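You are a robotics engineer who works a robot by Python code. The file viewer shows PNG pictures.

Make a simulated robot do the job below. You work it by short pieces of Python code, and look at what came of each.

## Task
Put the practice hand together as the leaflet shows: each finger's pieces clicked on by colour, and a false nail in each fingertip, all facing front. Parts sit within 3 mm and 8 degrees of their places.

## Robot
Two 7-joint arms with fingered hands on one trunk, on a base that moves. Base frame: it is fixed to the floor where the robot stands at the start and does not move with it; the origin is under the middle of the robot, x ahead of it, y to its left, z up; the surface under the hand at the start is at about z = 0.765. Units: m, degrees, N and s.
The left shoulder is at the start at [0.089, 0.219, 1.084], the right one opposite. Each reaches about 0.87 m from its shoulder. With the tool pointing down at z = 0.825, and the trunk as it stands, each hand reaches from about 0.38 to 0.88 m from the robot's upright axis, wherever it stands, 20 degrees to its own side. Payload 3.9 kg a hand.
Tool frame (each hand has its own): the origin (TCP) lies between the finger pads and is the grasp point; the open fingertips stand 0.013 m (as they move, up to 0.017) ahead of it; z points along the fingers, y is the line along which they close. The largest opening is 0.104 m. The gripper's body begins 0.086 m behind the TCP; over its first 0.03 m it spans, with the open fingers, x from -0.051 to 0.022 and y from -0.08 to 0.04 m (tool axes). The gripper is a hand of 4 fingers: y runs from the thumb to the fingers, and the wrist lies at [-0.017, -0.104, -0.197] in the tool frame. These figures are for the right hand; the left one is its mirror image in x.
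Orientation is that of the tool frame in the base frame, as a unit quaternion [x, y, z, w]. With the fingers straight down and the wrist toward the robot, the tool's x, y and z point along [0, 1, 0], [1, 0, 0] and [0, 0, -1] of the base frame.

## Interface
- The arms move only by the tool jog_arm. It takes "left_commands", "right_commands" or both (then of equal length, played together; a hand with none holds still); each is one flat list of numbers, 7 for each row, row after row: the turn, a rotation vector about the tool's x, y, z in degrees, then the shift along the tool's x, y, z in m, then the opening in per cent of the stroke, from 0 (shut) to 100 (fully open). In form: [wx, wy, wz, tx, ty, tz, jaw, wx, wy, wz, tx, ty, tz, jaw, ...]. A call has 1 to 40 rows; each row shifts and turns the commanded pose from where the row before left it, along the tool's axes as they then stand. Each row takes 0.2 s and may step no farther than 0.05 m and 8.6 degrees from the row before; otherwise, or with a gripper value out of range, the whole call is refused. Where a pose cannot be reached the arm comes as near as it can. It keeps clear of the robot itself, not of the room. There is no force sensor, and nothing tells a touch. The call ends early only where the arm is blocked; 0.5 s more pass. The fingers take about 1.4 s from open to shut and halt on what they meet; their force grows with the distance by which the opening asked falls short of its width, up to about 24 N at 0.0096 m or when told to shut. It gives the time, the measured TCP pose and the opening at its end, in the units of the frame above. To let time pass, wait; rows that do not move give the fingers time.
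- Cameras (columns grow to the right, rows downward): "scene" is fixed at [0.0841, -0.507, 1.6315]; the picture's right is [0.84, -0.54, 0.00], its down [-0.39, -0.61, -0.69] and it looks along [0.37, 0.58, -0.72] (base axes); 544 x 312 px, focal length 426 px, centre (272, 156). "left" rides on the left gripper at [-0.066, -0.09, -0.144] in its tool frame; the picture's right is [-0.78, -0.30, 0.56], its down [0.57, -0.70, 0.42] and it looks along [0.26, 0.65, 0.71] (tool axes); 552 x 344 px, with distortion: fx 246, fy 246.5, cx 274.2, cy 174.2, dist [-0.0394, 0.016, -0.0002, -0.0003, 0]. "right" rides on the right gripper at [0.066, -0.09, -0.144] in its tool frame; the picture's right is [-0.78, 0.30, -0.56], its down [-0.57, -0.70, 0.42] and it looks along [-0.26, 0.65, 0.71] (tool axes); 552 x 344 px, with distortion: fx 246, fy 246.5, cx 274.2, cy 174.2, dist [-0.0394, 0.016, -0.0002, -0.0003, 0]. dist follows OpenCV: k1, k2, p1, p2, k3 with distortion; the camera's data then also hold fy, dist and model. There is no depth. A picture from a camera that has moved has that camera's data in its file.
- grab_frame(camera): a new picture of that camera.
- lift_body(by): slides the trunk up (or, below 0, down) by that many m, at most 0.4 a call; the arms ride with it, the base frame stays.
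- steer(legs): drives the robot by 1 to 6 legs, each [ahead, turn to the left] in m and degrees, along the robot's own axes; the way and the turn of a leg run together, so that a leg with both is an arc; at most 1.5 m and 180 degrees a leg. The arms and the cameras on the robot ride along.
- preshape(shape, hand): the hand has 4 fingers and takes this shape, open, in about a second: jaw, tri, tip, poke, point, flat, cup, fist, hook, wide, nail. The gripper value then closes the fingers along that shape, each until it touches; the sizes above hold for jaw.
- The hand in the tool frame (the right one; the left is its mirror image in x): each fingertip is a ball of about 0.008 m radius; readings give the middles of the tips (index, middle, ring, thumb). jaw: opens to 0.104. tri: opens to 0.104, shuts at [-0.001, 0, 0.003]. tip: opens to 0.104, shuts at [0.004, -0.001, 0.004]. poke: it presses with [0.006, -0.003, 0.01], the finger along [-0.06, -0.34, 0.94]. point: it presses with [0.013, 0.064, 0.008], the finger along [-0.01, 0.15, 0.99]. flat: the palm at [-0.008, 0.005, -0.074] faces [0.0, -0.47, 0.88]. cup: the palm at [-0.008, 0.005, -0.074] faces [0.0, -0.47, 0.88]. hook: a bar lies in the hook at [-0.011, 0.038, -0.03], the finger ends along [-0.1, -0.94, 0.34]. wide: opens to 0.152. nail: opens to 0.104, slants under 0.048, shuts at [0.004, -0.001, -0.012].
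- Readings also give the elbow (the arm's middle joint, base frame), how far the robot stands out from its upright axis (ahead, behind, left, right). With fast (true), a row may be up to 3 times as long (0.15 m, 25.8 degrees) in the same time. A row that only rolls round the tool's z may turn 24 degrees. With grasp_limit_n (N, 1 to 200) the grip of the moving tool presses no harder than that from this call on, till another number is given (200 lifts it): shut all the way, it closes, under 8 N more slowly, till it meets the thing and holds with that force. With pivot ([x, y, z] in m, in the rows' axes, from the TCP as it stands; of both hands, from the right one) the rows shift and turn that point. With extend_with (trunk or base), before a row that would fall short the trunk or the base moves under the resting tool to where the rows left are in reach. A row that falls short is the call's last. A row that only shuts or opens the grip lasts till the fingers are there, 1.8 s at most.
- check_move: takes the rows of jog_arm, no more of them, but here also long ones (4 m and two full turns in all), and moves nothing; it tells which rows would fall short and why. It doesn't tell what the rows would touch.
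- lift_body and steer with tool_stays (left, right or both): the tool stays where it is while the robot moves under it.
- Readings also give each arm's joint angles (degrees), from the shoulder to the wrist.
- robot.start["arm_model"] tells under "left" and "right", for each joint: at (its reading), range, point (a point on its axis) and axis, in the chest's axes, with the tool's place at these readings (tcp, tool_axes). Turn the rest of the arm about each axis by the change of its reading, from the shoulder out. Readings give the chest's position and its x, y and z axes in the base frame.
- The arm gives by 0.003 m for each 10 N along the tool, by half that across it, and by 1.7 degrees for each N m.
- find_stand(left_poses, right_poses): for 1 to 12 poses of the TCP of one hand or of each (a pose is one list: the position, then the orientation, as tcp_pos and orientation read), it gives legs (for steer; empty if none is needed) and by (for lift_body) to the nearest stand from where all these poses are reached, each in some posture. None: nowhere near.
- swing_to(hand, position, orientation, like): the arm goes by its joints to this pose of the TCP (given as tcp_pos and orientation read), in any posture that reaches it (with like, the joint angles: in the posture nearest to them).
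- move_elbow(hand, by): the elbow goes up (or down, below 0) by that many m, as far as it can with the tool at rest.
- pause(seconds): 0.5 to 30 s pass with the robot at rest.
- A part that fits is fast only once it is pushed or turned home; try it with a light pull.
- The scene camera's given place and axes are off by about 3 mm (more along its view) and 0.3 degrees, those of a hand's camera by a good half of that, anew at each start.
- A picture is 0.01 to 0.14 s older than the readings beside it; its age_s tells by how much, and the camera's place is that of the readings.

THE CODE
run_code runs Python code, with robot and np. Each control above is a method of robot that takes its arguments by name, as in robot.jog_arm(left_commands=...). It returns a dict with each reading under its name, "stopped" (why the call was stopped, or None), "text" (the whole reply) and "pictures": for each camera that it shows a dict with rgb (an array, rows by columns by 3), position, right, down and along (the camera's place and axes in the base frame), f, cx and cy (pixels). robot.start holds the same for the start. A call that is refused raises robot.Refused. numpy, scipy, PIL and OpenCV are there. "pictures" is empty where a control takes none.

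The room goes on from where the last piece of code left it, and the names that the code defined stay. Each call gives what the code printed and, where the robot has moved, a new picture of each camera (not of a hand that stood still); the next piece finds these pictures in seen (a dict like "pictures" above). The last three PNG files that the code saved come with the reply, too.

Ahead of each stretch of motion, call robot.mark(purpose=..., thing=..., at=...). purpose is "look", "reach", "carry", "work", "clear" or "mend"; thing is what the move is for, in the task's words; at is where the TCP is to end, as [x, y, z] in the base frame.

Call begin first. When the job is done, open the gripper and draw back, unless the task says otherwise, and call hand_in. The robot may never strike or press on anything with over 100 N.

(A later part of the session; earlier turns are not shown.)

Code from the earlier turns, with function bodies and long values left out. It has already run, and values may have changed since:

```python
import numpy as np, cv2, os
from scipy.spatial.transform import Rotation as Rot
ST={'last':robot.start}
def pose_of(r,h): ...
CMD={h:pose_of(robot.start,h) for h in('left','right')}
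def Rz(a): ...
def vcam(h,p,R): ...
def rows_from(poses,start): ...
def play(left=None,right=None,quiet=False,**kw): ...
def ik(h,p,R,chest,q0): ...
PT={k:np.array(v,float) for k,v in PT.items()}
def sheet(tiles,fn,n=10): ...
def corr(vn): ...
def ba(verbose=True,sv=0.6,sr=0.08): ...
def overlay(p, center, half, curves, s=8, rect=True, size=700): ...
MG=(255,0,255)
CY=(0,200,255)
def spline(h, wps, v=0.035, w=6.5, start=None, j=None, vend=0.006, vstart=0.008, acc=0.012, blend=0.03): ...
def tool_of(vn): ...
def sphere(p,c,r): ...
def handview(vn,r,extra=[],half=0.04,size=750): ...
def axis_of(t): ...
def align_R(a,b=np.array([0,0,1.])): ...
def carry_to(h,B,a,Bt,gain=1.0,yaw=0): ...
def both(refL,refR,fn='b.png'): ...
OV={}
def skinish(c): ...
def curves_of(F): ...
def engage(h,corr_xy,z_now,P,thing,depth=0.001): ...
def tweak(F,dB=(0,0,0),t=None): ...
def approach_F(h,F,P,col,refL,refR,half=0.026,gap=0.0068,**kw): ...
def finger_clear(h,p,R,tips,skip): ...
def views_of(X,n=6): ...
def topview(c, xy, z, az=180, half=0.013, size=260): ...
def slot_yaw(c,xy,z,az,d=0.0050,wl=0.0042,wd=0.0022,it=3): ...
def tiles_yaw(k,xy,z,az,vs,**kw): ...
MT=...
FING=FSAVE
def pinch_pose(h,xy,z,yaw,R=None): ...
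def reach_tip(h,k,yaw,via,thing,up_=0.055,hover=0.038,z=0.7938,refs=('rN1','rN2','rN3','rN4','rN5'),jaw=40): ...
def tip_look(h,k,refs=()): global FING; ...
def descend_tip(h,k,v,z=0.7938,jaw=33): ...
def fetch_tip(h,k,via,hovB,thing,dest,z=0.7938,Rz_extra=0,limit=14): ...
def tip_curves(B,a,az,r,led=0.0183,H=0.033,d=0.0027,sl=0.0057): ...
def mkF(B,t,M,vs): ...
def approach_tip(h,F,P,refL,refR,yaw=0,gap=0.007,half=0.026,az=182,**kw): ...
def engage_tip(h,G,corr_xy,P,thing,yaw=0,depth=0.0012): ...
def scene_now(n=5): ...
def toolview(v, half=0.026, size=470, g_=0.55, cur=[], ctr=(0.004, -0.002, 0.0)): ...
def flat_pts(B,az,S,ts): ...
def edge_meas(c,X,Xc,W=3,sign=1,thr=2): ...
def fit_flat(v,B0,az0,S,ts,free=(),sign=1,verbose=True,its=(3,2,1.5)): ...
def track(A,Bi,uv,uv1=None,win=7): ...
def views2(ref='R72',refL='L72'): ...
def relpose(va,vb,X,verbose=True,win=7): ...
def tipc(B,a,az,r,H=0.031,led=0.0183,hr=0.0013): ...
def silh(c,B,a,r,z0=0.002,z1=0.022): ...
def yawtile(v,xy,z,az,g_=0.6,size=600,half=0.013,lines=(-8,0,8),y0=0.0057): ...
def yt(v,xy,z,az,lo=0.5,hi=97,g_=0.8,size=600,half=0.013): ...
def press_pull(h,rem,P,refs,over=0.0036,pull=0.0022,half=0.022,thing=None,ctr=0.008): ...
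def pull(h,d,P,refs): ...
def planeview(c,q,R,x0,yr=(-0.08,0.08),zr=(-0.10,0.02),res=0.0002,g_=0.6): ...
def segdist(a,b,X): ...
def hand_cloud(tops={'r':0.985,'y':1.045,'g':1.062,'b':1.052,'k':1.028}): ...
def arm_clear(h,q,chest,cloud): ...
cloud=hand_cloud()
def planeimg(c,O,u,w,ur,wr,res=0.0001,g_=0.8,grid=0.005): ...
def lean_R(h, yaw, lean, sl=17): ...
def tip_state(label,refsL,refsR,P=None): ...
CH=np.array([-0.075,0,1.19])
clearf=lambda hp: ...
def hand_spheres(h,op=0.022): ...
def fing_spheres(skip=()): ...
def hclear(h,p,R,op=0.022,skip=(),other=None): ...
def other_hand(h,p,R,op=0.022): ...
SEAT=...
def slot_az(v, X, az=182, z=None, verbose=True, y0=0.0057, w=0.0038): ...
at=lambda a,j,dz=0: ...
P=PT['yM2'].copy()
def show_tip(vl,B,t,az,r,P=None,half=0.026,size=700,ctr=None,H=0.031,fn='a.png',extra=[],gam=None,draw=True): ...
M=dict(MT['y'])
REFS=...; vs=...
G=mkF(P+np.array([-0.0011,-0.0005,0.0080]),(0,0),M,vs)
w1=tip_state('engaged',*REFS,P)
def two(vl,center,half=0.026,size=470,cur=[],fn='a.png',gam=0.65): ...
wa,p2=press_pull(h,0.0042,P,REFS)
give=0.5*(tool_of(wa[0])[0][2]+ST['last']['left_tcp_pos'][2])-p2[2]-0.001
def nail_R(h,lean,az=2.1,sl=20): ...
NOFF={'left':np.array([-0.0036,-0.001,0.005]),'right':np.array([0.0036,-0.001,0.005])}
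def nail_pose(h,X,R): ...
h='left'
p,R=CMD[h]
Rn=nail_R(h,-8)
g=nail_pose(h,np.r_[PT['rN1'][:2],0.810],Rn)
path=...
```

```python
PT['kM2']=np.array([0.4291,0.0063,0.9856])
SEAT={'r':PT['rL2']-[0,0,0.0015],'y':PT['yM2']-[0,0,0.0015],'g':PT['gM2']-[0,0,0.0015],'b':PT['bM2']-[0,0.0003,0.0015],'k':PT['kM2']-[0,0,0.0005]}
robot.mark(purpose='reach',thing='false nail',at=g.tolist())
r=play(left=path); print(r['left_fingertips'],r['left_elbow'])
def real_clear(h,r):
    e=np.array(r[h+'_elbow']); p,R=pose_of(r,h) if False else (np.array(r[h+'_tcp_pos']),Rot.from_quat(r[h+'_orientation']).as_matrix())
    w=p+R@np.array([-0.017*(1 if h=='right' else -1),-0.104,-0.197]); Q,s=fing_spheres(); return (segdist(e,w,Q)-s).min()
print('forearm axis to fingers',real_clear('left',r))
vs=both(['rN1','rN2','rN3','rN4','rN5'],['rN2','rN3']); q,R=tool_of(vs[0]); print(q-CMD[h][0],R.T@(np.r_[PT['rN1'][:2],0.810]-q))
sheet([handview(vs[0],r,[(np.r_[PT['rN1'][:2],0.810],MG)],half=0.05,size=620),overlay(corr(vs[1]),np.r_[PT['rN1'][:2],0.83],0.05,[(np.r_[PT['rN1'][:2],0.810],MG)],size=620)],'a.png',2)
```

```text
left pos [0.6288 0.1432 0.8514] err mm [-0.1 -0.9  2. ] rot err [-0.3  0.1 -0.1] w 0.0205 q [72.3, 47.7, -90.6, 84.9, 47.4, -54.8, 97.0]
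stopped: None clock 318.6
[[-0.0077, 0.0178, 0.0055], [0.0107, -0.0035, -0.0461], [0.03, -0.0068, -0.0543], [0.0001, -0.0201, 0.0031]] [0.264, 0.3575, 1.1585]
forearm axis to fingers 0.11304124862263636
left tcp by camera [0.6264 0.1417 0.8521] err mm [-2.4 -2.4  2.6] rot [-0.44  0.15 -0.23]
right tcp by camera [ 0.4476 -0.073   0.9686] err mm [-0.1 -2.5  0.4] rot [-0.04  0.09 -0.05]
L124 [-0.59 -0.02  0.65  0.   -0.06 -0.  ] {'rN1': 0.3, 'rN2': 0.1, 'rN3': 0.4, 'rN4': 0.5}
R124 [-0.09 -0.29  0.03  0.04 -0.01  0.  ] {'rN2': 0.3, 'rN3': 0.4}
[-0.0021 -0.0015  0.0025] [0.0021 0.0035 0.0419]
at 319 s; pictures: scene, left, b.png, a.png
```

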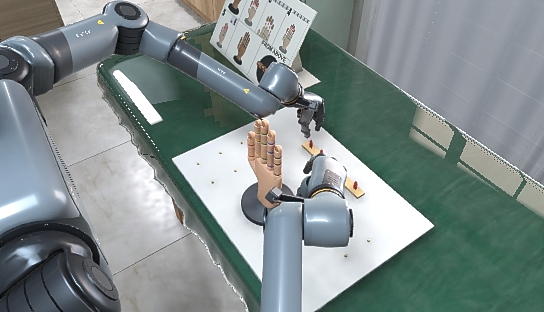

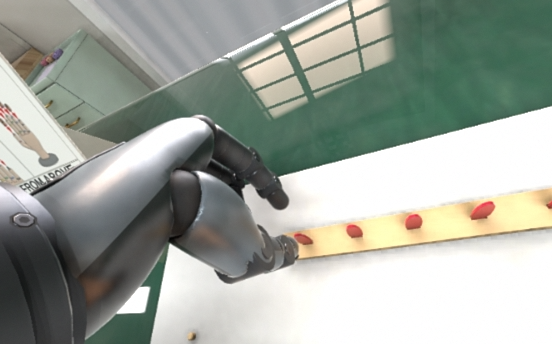

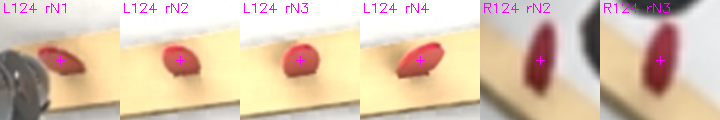

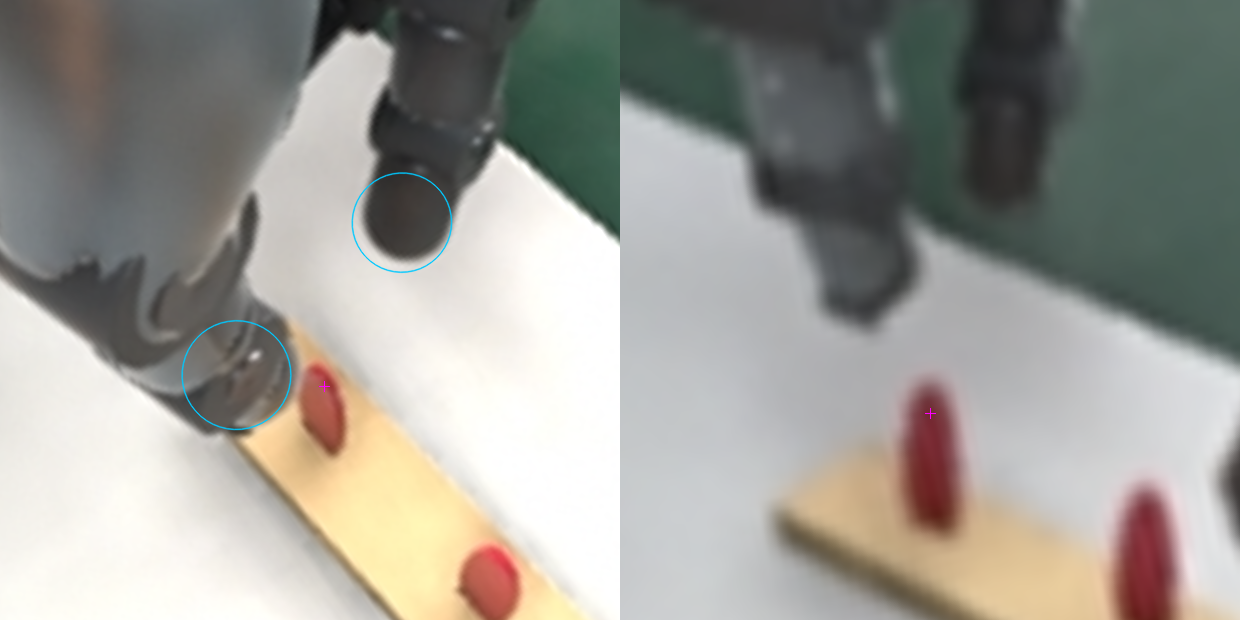

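```python
h='left'; e=0.7*(q-CMD[h][0])+0.3*(np.array(r['left_tcp_pos'])-CMD[h][0]); g1=g-e
r=play(left=spline(h,[(g1+[0,0,0.018],Rn,17),(g1,Rn,14)],v=0.012,blend=0.008)+[(g1,Rn,14)]); print(r['left_fingertips'])
XN=np.r_[PT['rN1'][:2],0.810]
vs=both(['rN2','rN3','rN4'],['rN2','rN3']); q,R=tool_of(vs[0]); print(q-CMD[h][0],R.T@(XN-q))
def nview(vl,ctr,half=0.025,size=620,cur=[],gam=(0.7,0.7),fn='a.png',tips=None):
    ims=[]
    for i,v in enumerate(vl):
        c=dict(corr(v)); c['rgb']=(255*(c['rgb']/255.)**gam[i%len(gam)]).astype(np.uint8)
        cu=list(cur)+([(sphere(c,t,0.008),CY) for t in tips] if tips is not None else [])
        im=overlay(c,ctr,half,cu,size=size); OV[v]=(np.array(ctr),half,size)
        for t_ in range(0,size,50):
            cv2.line(im,(t_,0),(t_,6 if t_%100 else 12),(255,0,0),1); cv2.line(im,(0,t_),(6 if t_%100 else 12,t_),(255,0,0),1)
        ims.append(im)
    sheet(ims,fn,len(ims))
tips=[q+R@np.array(r['left_fingertips'][i]) for i in (0,3)]
nview(vs,XN,cur=[(XN,MG)],tips=tips)
```

```text
left pos [0.6299 0.142  0.8154] err mm [-0.4 -3.5  3.3] rot err [-0.3  0.1 -0.1] w 0.0128 q [69.0, 44.3, -91.3, 80.0, 44.2, -51.9, 98.0]
stopped: None clock 320.3
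[[-0.0076, 0.0127, 0.004], [0.0104, -0.0028, -0.0454], [0.03, -0.0068, -0.0543], [-0.0003, -0.0139, 0.0027]]
left tcp by camera [0.6293 0.1431 0.8141] err mm [-1.1 -2.3  1.9] rot [-0.37  0.06 -0.32]
right tcp by camera [ 0.4475 -0.0731  0.9685] err mm [-0.2 -2.6  0.3] rot [-0.04  0.08 -0.05]
L125 [ 0.29  0.72 -0.19 -0.03  0.02  0.01] {'rN2': 0.5, 'rN3': 0.0, 'rN4': 0.1}
R125 [-0.1  -0.3   0.03  0.04 -0.01  0.  ] {'rN2': 0.4, 'rN3': 0.4}
[-0.0019 -0.0025  0.0016] [-0.0027 -0.0002  0.0041]
at 320 s; pictures: scene, left, b.png, a.png
```

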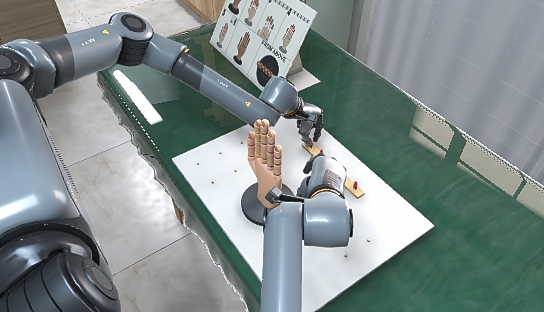

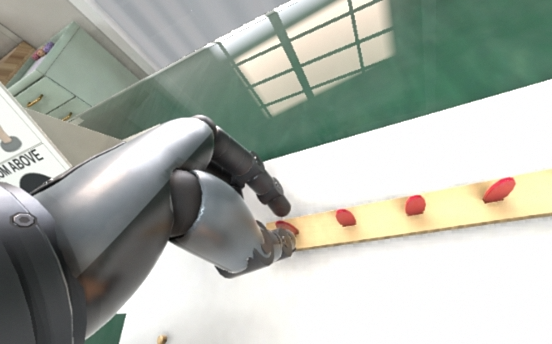

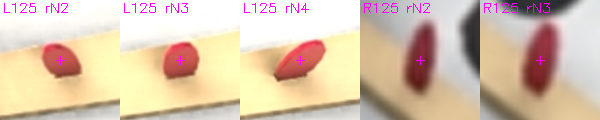

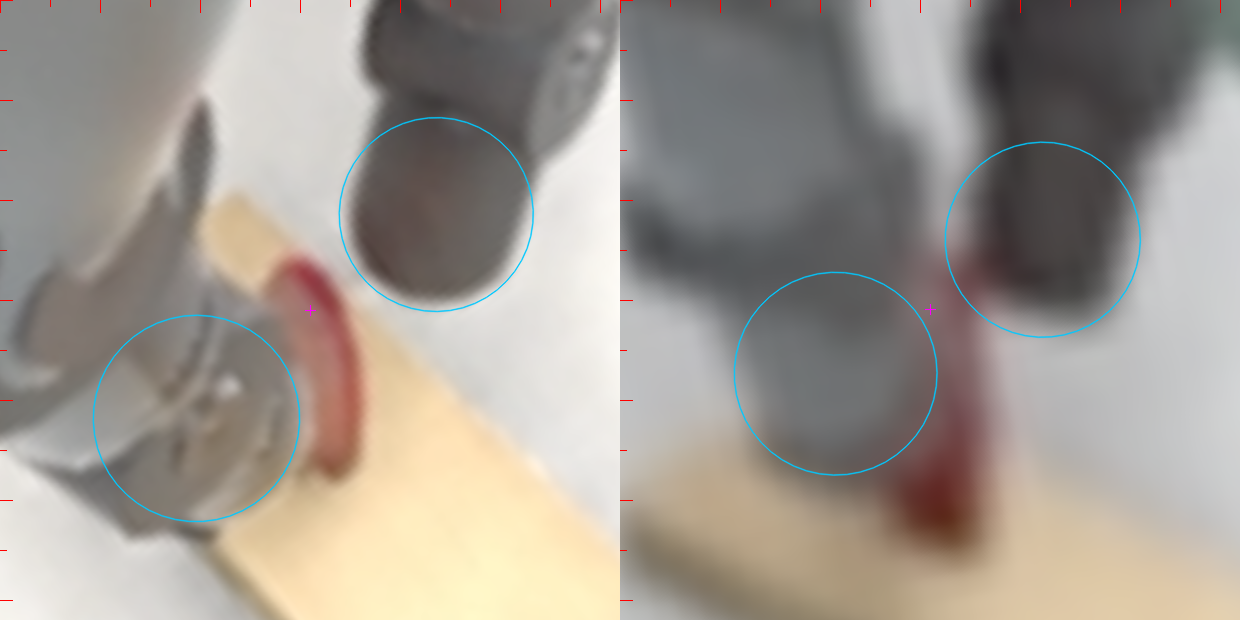

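```python
h='left'; p,R=CMD[h]; p1=p+[0.0004,0.0009,0.0003]
r=play(left=[(p1,R,14),(p1,R,0)],grasp_limit_n=7.5); print(r['left_fingertips'])
va=tip_state('closed',['rN2','rN3','rN4'],['rN2','rN3']); q,R=tool_of(va[0]); print(R.T@(XN-q))
nview(va,XN,cur=[(XN,MG)],tips=[q+R@np.array(r['left_fingertips'][i]) for i in (0,3)])
```

```text
left pos [0.6309 0.1444 0.815 ] err mm [ 0.2 -2.   2.6] rot err [-0.3  0.1 -0.1] w 0.0002 q [69.0, 44.4, -91.2, 79.9, 44.4, -51.9, 97.9]
stopped: None clock 321.6
[[-0.007, 0.0032, 0.004], [0.011, -0.0039, -0.0468], [0.0303, -0.0068, -0.0548], [0.0007, -0.0102, 0.0033]]
closed ('L126', 'R126') [array([0.6291, 0.1438, 0.8147]), array([ 0.4476, -0.0727,  0.9688])]
[-0.0032 -0.0011  0.0052]
at 322 s; pictures: scene, left, a.png
```

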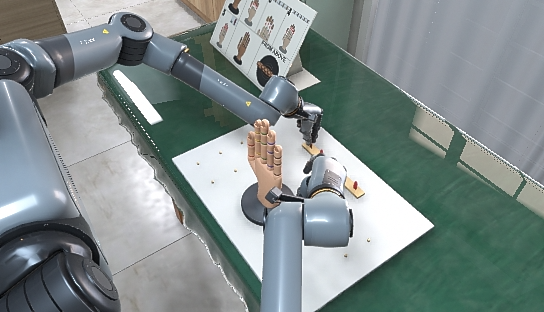

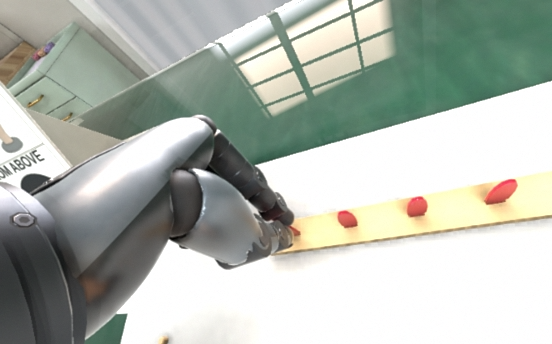

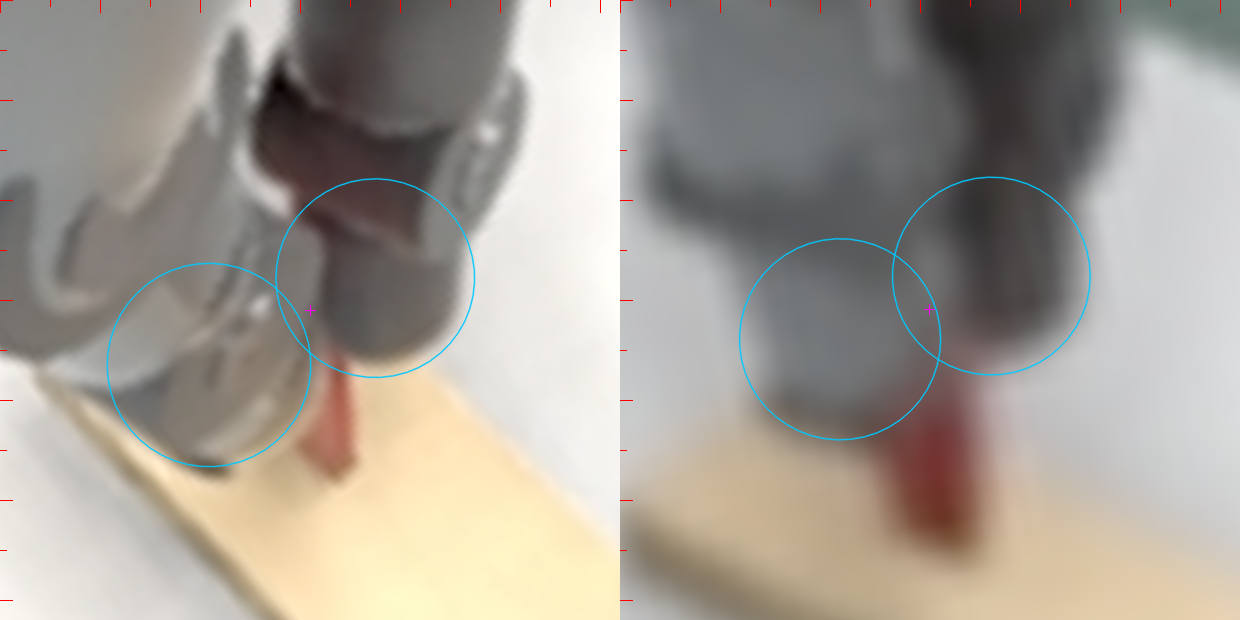

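```python
h='left'; p,R=CMD[h]
SLOT={k:SEAT[k]+np.array([-0.0042,-0.00015,0.0183]) for k in SEAT}
def fetch_nail(h,k,via,hov=0.020):
    p,R=CMD[h]; ph=nail_pose(h,SLOT[k]+[0,0,0.028+hov],R)
    robot.mark(purpose='carry',thing='false nail',at=nail_pose(h,SLOT[k]+[0,0,0.021],R).tolist())
    lift=[(p+[0,0,z],R,0) for z in (0.004,0.011,0.019)]
    path=lift+spline(h,[(p+[0,0,0.07],R,0)]+[(np.array(v),R,0) for v in via]+[(ph,R,0)],start=(lift[-1][0],R),j=0,vstart=0.010,acc=0.008,blend=0.025)
    cl=[round(hclear(h,a[0],a[1],op=0.008)*1000) for a in path]; print(cl); assert min(cl)>3
    t=robot.check_move(**{h+'_commands':rows_from(path+[(ph-[0,0,hov+0.012],R,0)],CMD[h])})['text']; assert 'every row' in t,t
    r=play(**{h:path}); print(r[h+'_fingertips'],r[h+'_elbow']); return r
r=fetch_nail('left','r',[(0.56,0.145,0.96),(0.46,0.125,1.025)])
vs=both(['rN2','rN3','rN4','rN5'],['rN2','rN3']); q,R=tool_of(vs[0]); print(q-CMD[h][0],q+R@NOFF[h]-SLOT['r'])
nview(vs,SLOT['r']+[0,0,0.022],half=0.035,size=700,cur=tipc(SEAT['r'],np.array([0,0,1.]),183,0.0098,0.033)[:2],gam=(0.9,0.6))
```

```text
[70, 72, 73, 74, 77, 81, 83, 76, 72, 71, 48, 37, 29, 22, 18, 17, 17, 15]
left pos [0.4203 0.1139 1.0107] err mm [-0.5 -0.4  3.1] rot err [-0.2  0.2 -0. ] w 0.0002 q [80.5, 75.5, -81.2, 140.9, 54.6, -81.2, 113.3]
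stopped: None clock 325.7
[[-0.0076, 0.0011, 0.0037], [0.0105, -0.0021, -0.0565], [0.0308, -0.0056, -0.0641], [0.0019, -0.0086, 0.0032]] [0.1882, 0.4424, 1.2451]
left tcp by camera [0.4201 0.1142 1.0112] err mm [-0.7 -0.1  3.6] rot [-0.23  0.12 -0.14]
right tcp by camera [ 0.4474 -0.0731  0.9685] err mm [-0.3 -2.6  0.3] rot [-0.04  0.09 -0.05]
L127 [ 0.15  0.15 -0.04 -0.02  0.02  0.01] {'rN2': 0.2, 'rN3': 0.0, 'rN4': 0.1, 'rN5': 0.1}
R127 [-0.1  -0.33  0.04  0.05 -0.01  0.  ] {'rN2': 0.4, 'rN3': 0.4}
[-0.0009 -0.0003  0.0034] [-0.0009 -0.0003  0.0514]
at 326 s; pictures: scene, left, b.png, a.png
```

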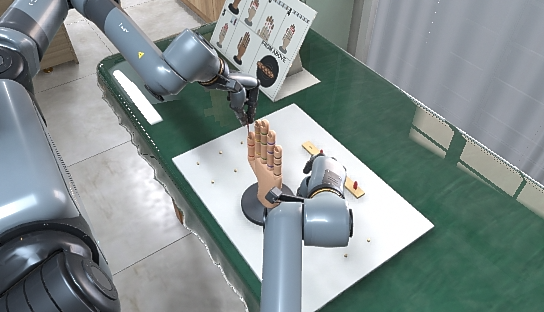

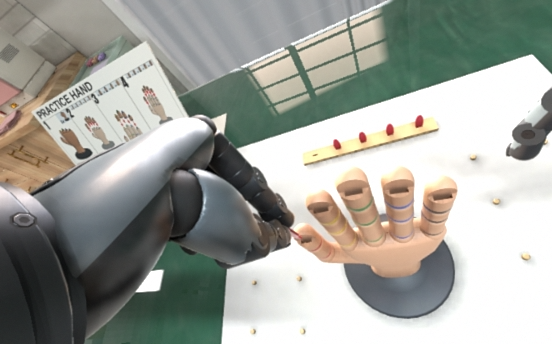

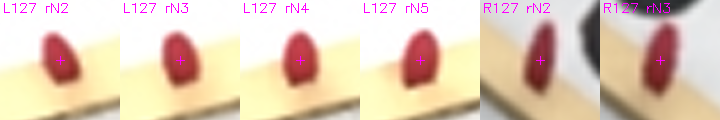

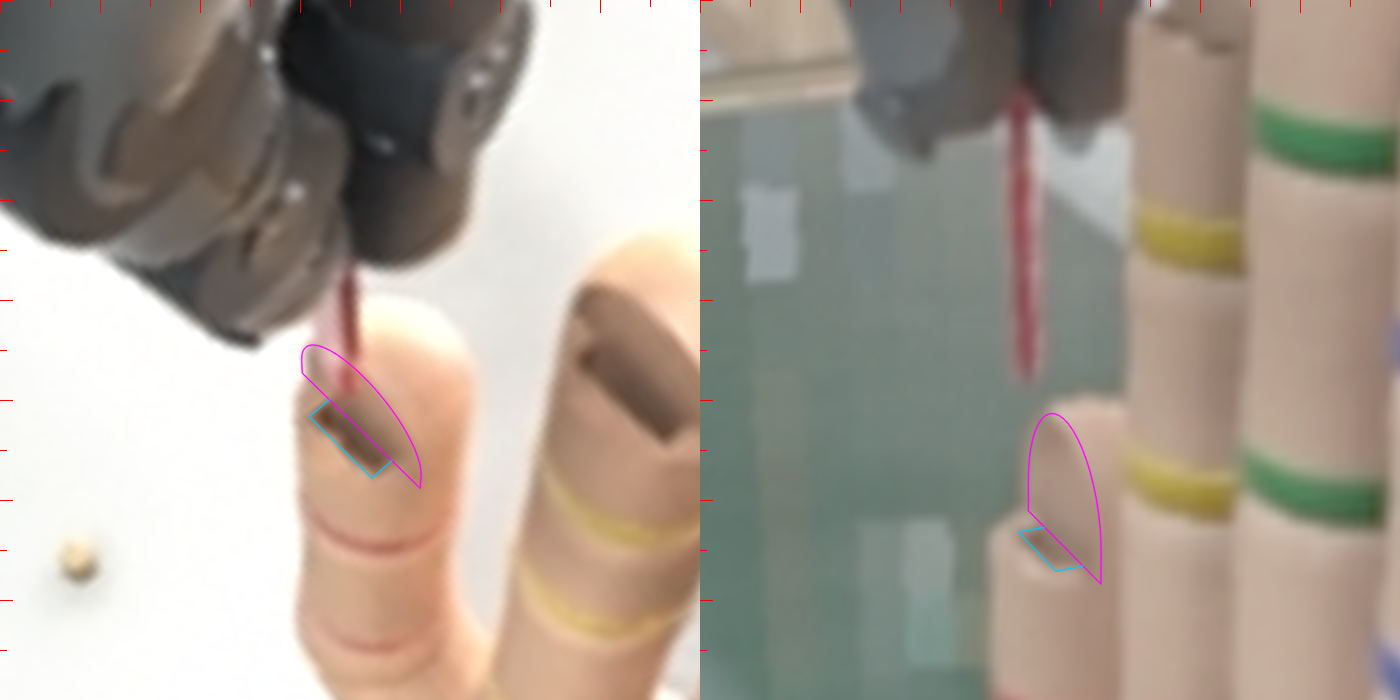

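```python
h='left'; p,R=CMD[h]; Xn=SLOT['r']+np.array([-0.0031,-0.0004,0.0189])
for yw in (18,24):
    p1,R1=carry_to(h,Xn,np.array([0,0,1.]),SLOT['r']+[-0.002,0,0.013],yaw=yw)
    print(yw,[round(hclear(h,p1+[0.002,0,-dz],R1,op=0.007,skip=('r',))*1000) for dz in (0,0.01,0.02,0.025)],round(hclear(h,p1+[0.002,0,-0.02],R1,op=0.014,skip=('r',))*1000),round(hclear(h,p1,R1,other=other_hand('right',*CMD['right']))*1000))
    path=spline(h,[(p1,R1,0)],v=0.02,w=5)
    print(robot.check_move(left_commands=rows_from(path+[(p1-[0,0,0.024],R1,0)],CMD[h]))['text'][:400])
    c=vcam(h,p1,R1); print(c['position'])
nview(vs,Xn+[0,0,0.010],half=0.02,size=700,gam=(1.3,0.7))
sheet([yt(vs[0],SEAT[k],SEAT[k][2]+0.0183,182,size=370) for k in 'rygbk'],'b.png',5)
for k in 'ygbk': slot_az(vs[0],SEAT[k])
```

```text
18 [14, 14, 14, 14] 14 136
every row is in reach
left fingertips at the last pose, as now bent (base frame): [[0.425, 0.109, 0.977], [0.408, 0.129, 1.035], [0.393, 0.143, 1.039], [0.412, 0.111, 0.977]]
[0.3868 0.0265 1.1572]
24 [12, 12, 12, 12] 12 135
every row is in reach
left fingertips at the last pose, as now bent (base frame): [[0.425, 0.11, 0.977], [0.406, 0.128, 1.035], [0.39, 0.14, 1.039], [0.412, 0.11, 0.977]]
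[0.3957 0.0236 1.1572]
L127 slot faces 183.5 off -0.6 1.2
L127 slot faces 182.0 off -0.2 0.6
L127 slot faces 177.0 off -0.1 0.3
L127 slot faces 182.0 off -0.2 0.9
at 326 s; pictures: scene, a.png, b.png
```

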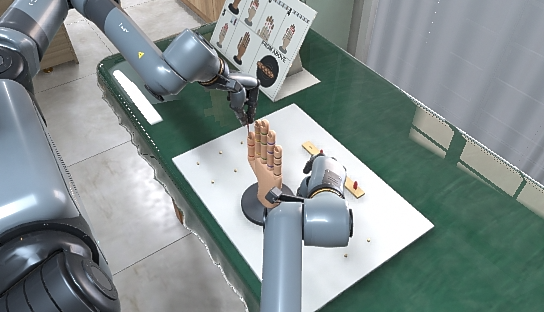

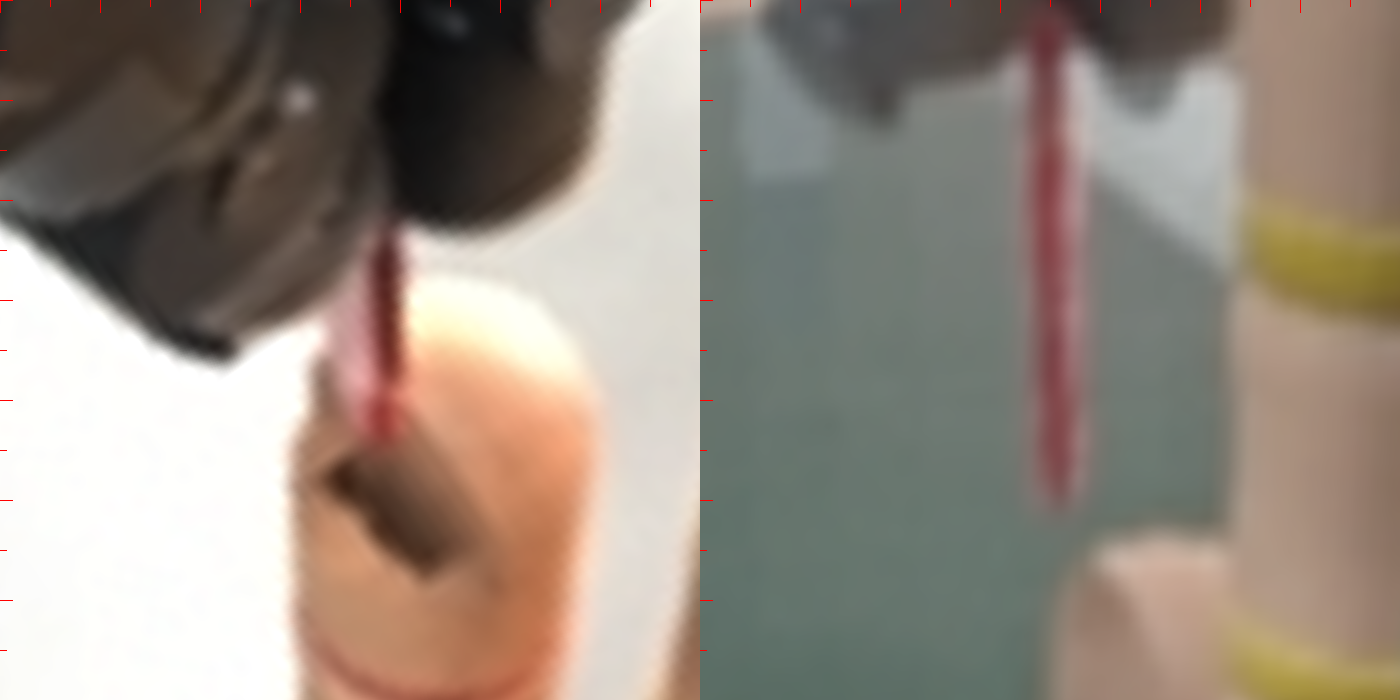

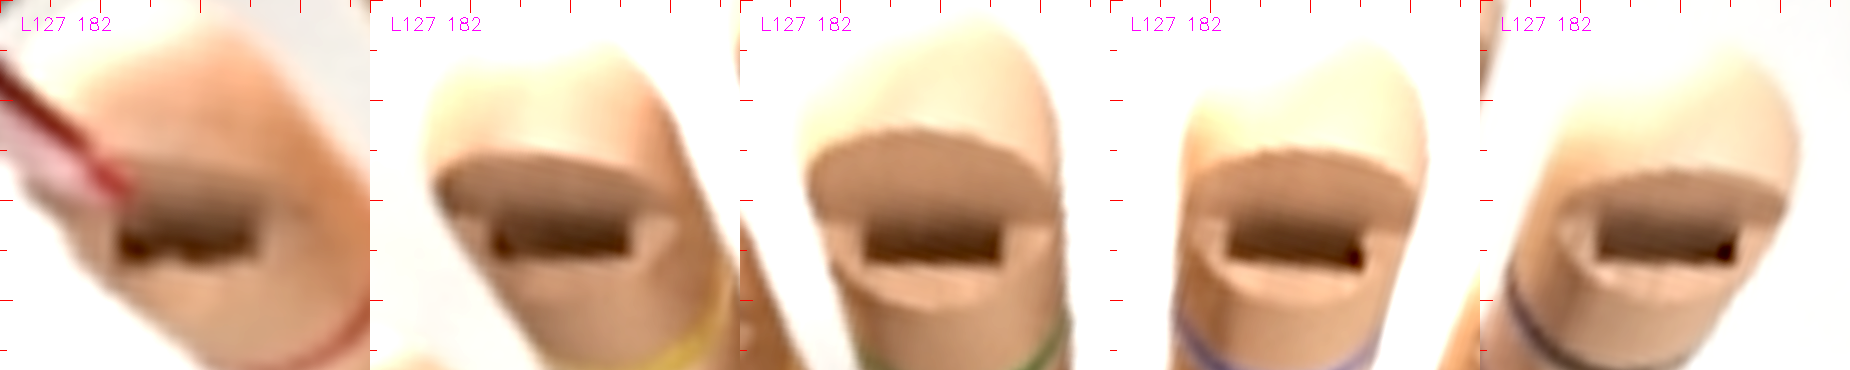

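```python
p1,R1=carry_to(h,Xn,axis_of(np.array([-1.0,0.4])),SLOT['r']+[-0.002,0,0.012],yaw=26)
mid=p1+[0,0,0.005]
path=spline(h,[(mid,R1,0),(p1,R1,0)],v=0.02,w=5.5,vend=0.004,acc=0.008,blend=0.004)
t=robot.check_move(left_commands=rows_from(path+[(p1-[0,0,0.022],R1,0)],CMD[h]))['text']; print(t[:200]); assert 'every row' in t
r=play(left=path); print(r['left_fingertips']); v0=vs
vs=both(['rN2','rN3','rN4','rN5'],['rN2','rN3']); q,R=tool_of(vs[0]); q0,R0=tool_of(v0[0]); Xn1=q+R@(R0.T@(Xn-q0)); print(Xn1-SLOT['r'])
def slotc(k,az=183): return tipc(SEAT[k],np.array([0,0,1.]),az,MT[k]['r'],0.031)[1:2]
def nail_outline(X,az=182,t=(0,0),th=0.001):
    Fr=align_R(np.array([0,0,1.]),axis_of(np.array(t,float)))@Rz(az)
    prof=[(0,0.0044),(0.007,0.0044),(0.0071,0.0052),(0.012,0.0058),(0.018,0.006),(0.024,0.0054),(0.029,0.004),(0.033,0.002),(0.0345,0)]
    o=[(w,z) for z,w in prof]+[(-w,z) for z,w in prof[::-1]]+[(prof[0][1],0)]
    return [(np.array(X)+np.array([[s*th,w,z] for w,z in o])@Fr.T,(0,255,0) if s>0 else (255,255,0)) for s in (1,-1)]
nview(vs,SLOT['r']+[0,0,0.016],half=0.024,size=700,cur=slotc('r'),gam=(1.1,0.7))
nview(vs,SLOT['r']+[0,0,0.016],half=0.024,size=700,cur=slotc('r')+nail_outline(Xn1),gam=(1.1,0.7),fn='b.png')
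```

```text
every row is in reach
left fingertips at the last pose, as now bent (base frame): [[0.425, 0.11, 0.978], [0.407, 0.128, 1.036], [0.39, 0.139, 1.041], [0.412, 0.11, 0.978]]
left pos [0.4194 0.1135 1.0039] err mm [-0.8 -1.9  3.2] rot err [-0.1 -0.1 -0.1] w 0.0002 q [83.5, 65.0, -81.4, 135.9, 63.1, -99.1, 138.7]
stopped: None clock 327.9
[[-0.0076, 0.0011, 0.0037], [0.0105, -0.0021, -0.0565], [0.0308, -0.0056, -0.0641], [0.0019, -0.0086, 0.0032]]
left tcp by camera [0.4189 0.1151 1.0038] err mm [-1.3 -0.3  3.1] rot [-0.05  0.04 -0.16]
right tcp by camera [ 0.4475 -0.0731  0.9685] err mm [-0.2 -2.6  0.3] rot [-0.04  0.09 -0.05]
L128 [ 0.28  0.32 -0.14 -0.03  0.04  0.03] {'rN2': 0.3, 'rN3': 0.3, 'rN4': 0.1, 'rN5': 0.1}
R128 [-0.08 -0.27  0.03  0.04 -0.01  0.  ] {'rN2': 0.3, 'rN3': 0.3}
[-0.003  -0.0001  0.0114]
at 328 s; pictures: scene, left, a.png, b.png
```

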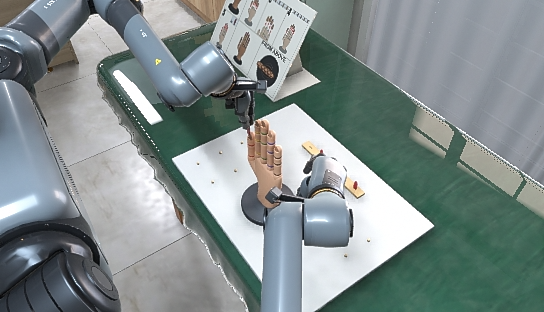

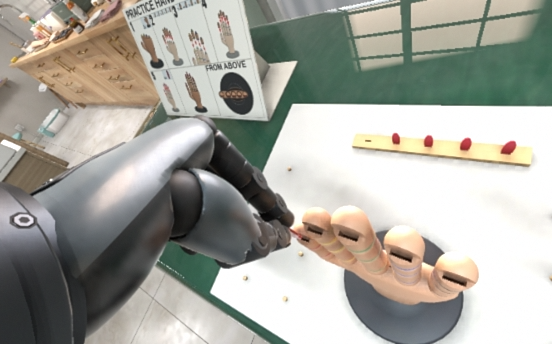

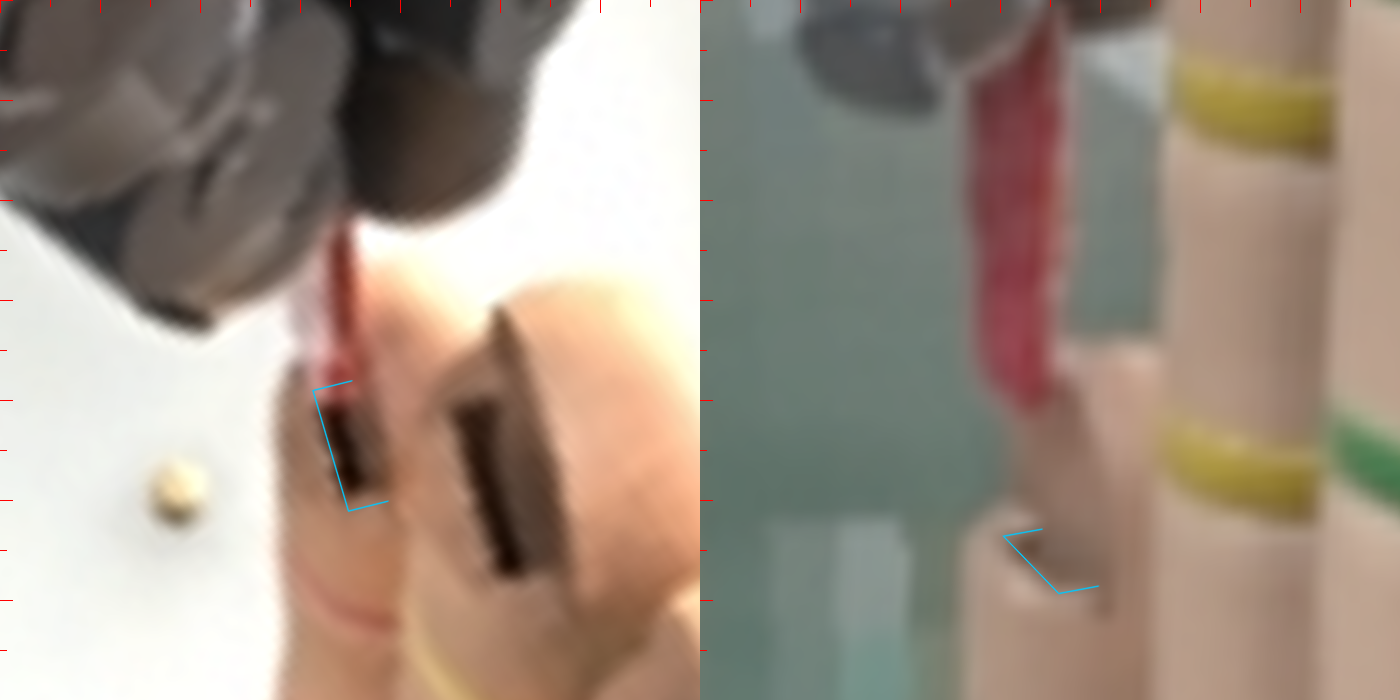

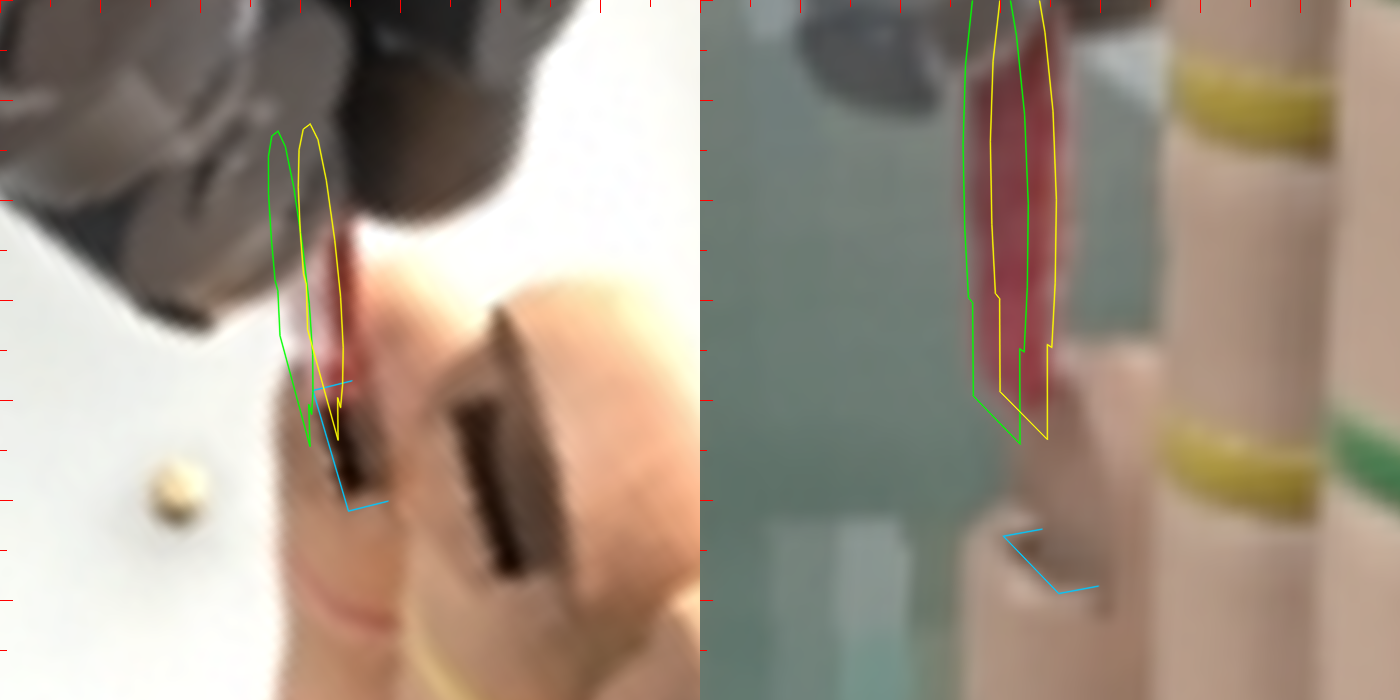

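```python
Xn2=SLOT['r']+np.array([-0.0015,0.0020,0.0125])
p1,R1=carry_to(h,Xn2,axis_of(np.array([0.3,-3.5])),SLOT['r']+[0.0,0,0.0025],yaw=-0.5)
p0=CMD[h][0]; mid=p1.copy(); mid[2]=p0[2]-0.004; mid[0]-=0.0005
r=play(left=spline(h,[(mid,R1,0),(p1,R1,0)],v=0.006,w=3,vend=0.003,vstart=0.004,acc=0.004,blend=0.003)); print(r['left_fingertips']); v0=vs
REFS=(['rN2','rN3','rN4','rN5'],['rN2','rN3'])
vs=tip_state('over',*REFS); q,R=tool_of(vs[0]); q0,R0=tool_of(v0[0]); Xn3=q+R@(R0.T@(Xn2-q0)); print(Xn3-SLOT['r'])
nview(vs,SLOT['r']+[0,0,0.006],half=0.017,size=700,cur=[],gam=(1.1,0.7))
nview(vs,SLOT['r']+[0,0,0.006],half=0.017,size=700,cur=slotc('r')+nail_outline(Xn3),gam=(1.1,0.7),fn='b.png')
```

```text
left pos [0.4194 0.1144 0.9916] err mm [-2.1 -1.   1.2] rot err [-0.2 -0.   0.2] w 0.0002 q [80.9, 67.0, -81.3, 136.8, 60.6, -94.8, 139.0]
stopped: None clock 328.9
[[-0.0076, 0.0011, 0.0037], [0.0105, -0.0021, -0.0565], [0.0308, -0.0056, -0.0641], [0.0019, -0.0086, 0.0032]]
over ('L129', 'R129') [array([0.4199, 0.1144, 0.9922]), array([ 0.4476, -0.0728,  0.9688])]
[-0.     -0.0004  0.0014]
at 329 s; pictures: scene, left, a.png, b.png
```

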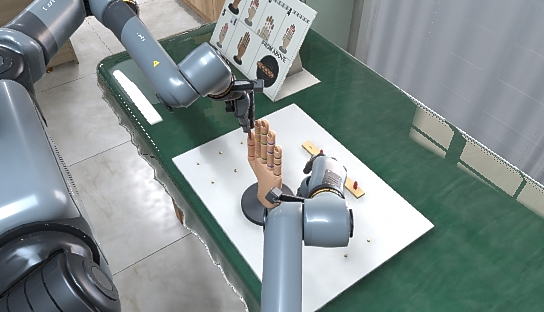

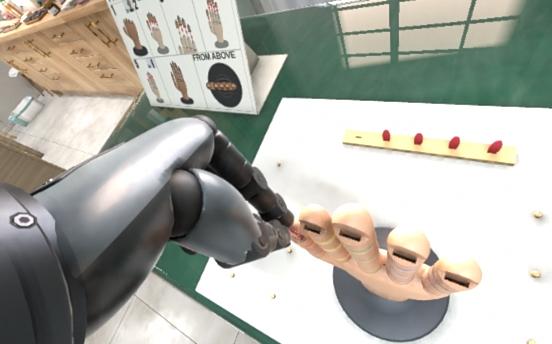

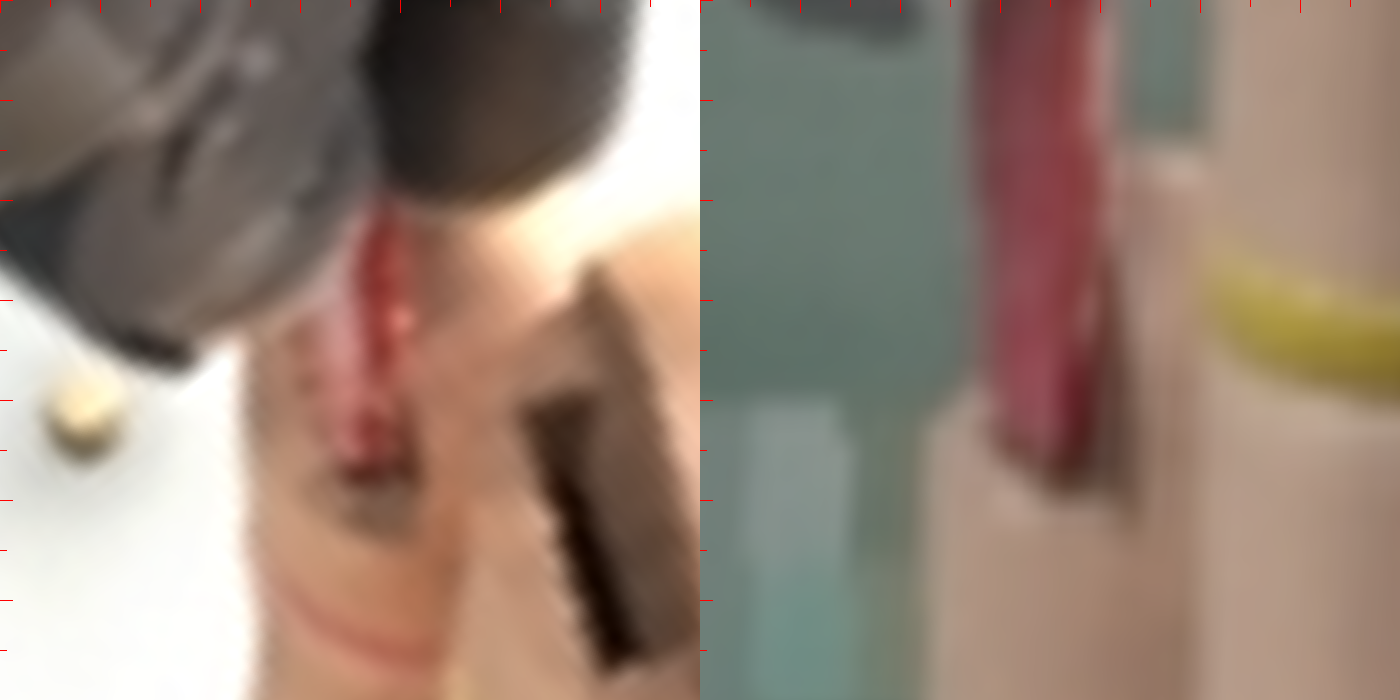

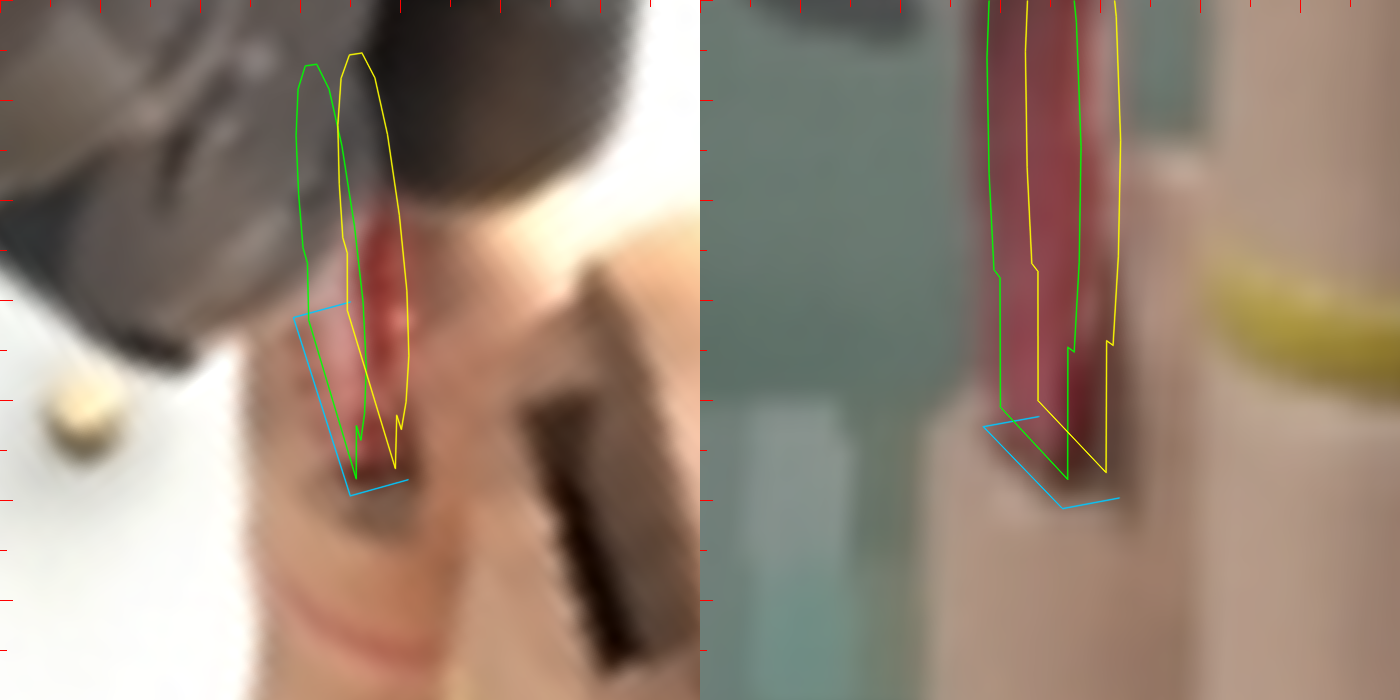

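```python
p,R=CMD[h]; p1=p+[0.0004,0,0]
robot.mark(purpose='work',thing='false nail',at=(p1-[0,0,0.009]).tolist())
r=play(left=[(p1-[0,0,z],R,0) for z in (0.0008,0.0026,0.005)]); print(r['left_fingertips']); v0=vs
vs=tip_state('in',*REFS); q,R=tool_of(vs[0]); q0,R0=tool_of(v0[0]); print(q-q0); Xn4=q+R@(R0.T@(Xn3-q0)); print(Xn4-SLOT['r'])
two([v0[0],vs[0],v0[1],vs[1]],SLOT['r']+[0,0,0.012],half=0.022,gam={'L':1.1,'R':0.7})
```

```text
left pos [0.4215 0.1151 0.987 ] err mm [-0.4 -0.3  1.6] rot err [-0.1 -0.1  0.1] w 0.0002 q [80.4, 66.8, -81.8, 136.4, 59.7, -94.5, 139.0]
stopped: None clock 329.8
[[-0.0076, 0.0011, 0.0037], [0.0105, -0.0021, -0.0565], [0.0308, -0.0056, -0.0641], [0.0019, -0.0086, 0.0032]]
in ('L130', 'R130') [array([0.4208, 0.1149, 0.9865]), array([ 0.4474, -0.0727,  0.9688])]
[ 0.0008  0.0005 -0.0057]
[ 0.0009  0.0001 -0.0043]
at 330 s; pictures: scene, left, a.png
```

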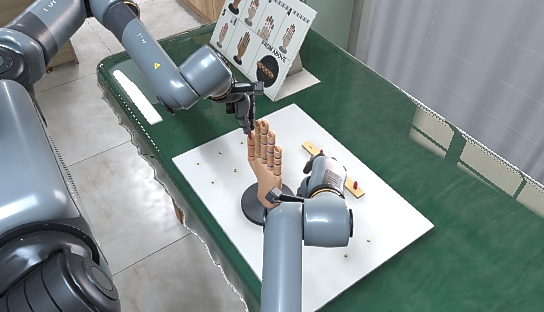

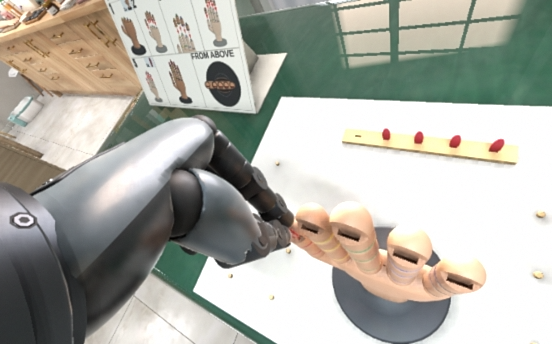

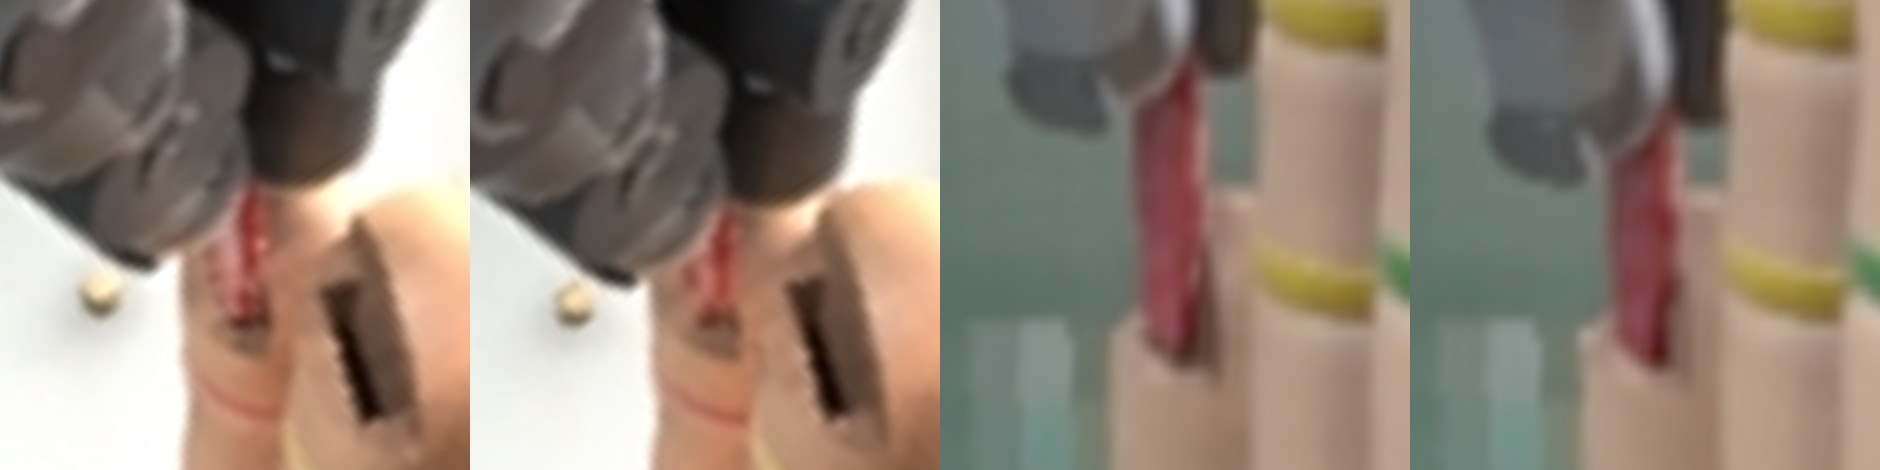

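```python
p,R=CMD[h]; p1=p+[-0.0002,0,0]
r=play(left=[(p1-[0,0,z],R,0) for z in (0.0025,0.005,0.007,0.007)]); print(r['left_fingertips']); v0=vs
vs=tip_state('pressed',*REFS); q,R=tool_of(vs[0]); q0,R0=tool_of(v0[0]); print(q-q0)
two([v0[0],vs[0],v0[1],vs[1]],SLOT['r']+[0,0,0.012],half=0.022,gam={'L':1.1,'R':0.7})
```

```text
left pos [0.4209 0.1157 0.982 ] err mm [-0.8  0.3  3.6] rot err [-0.2 -0.3  0.1] w 0.0002 q [79.7, 66.5, -82.4, 136.4, 58.4, -94.1, 139.4]
stopped: None clock 330.8
[[-0.0076, 0.0011, 0.0037], [0.0105, -0.0021, -0.0565], [0.0308, -0.0056, -0.0641], [0.0019, -0.0086, 0.0032]]
pressed ('L131', 'R131') [array([0.4204, 0.1146, 0.9805]), array([ 0.4472, -0.0729,  0.9691])]
[-0.0004 -0.0003 -0.0059]
at 331 s; pictures: scene, left, a.png
```

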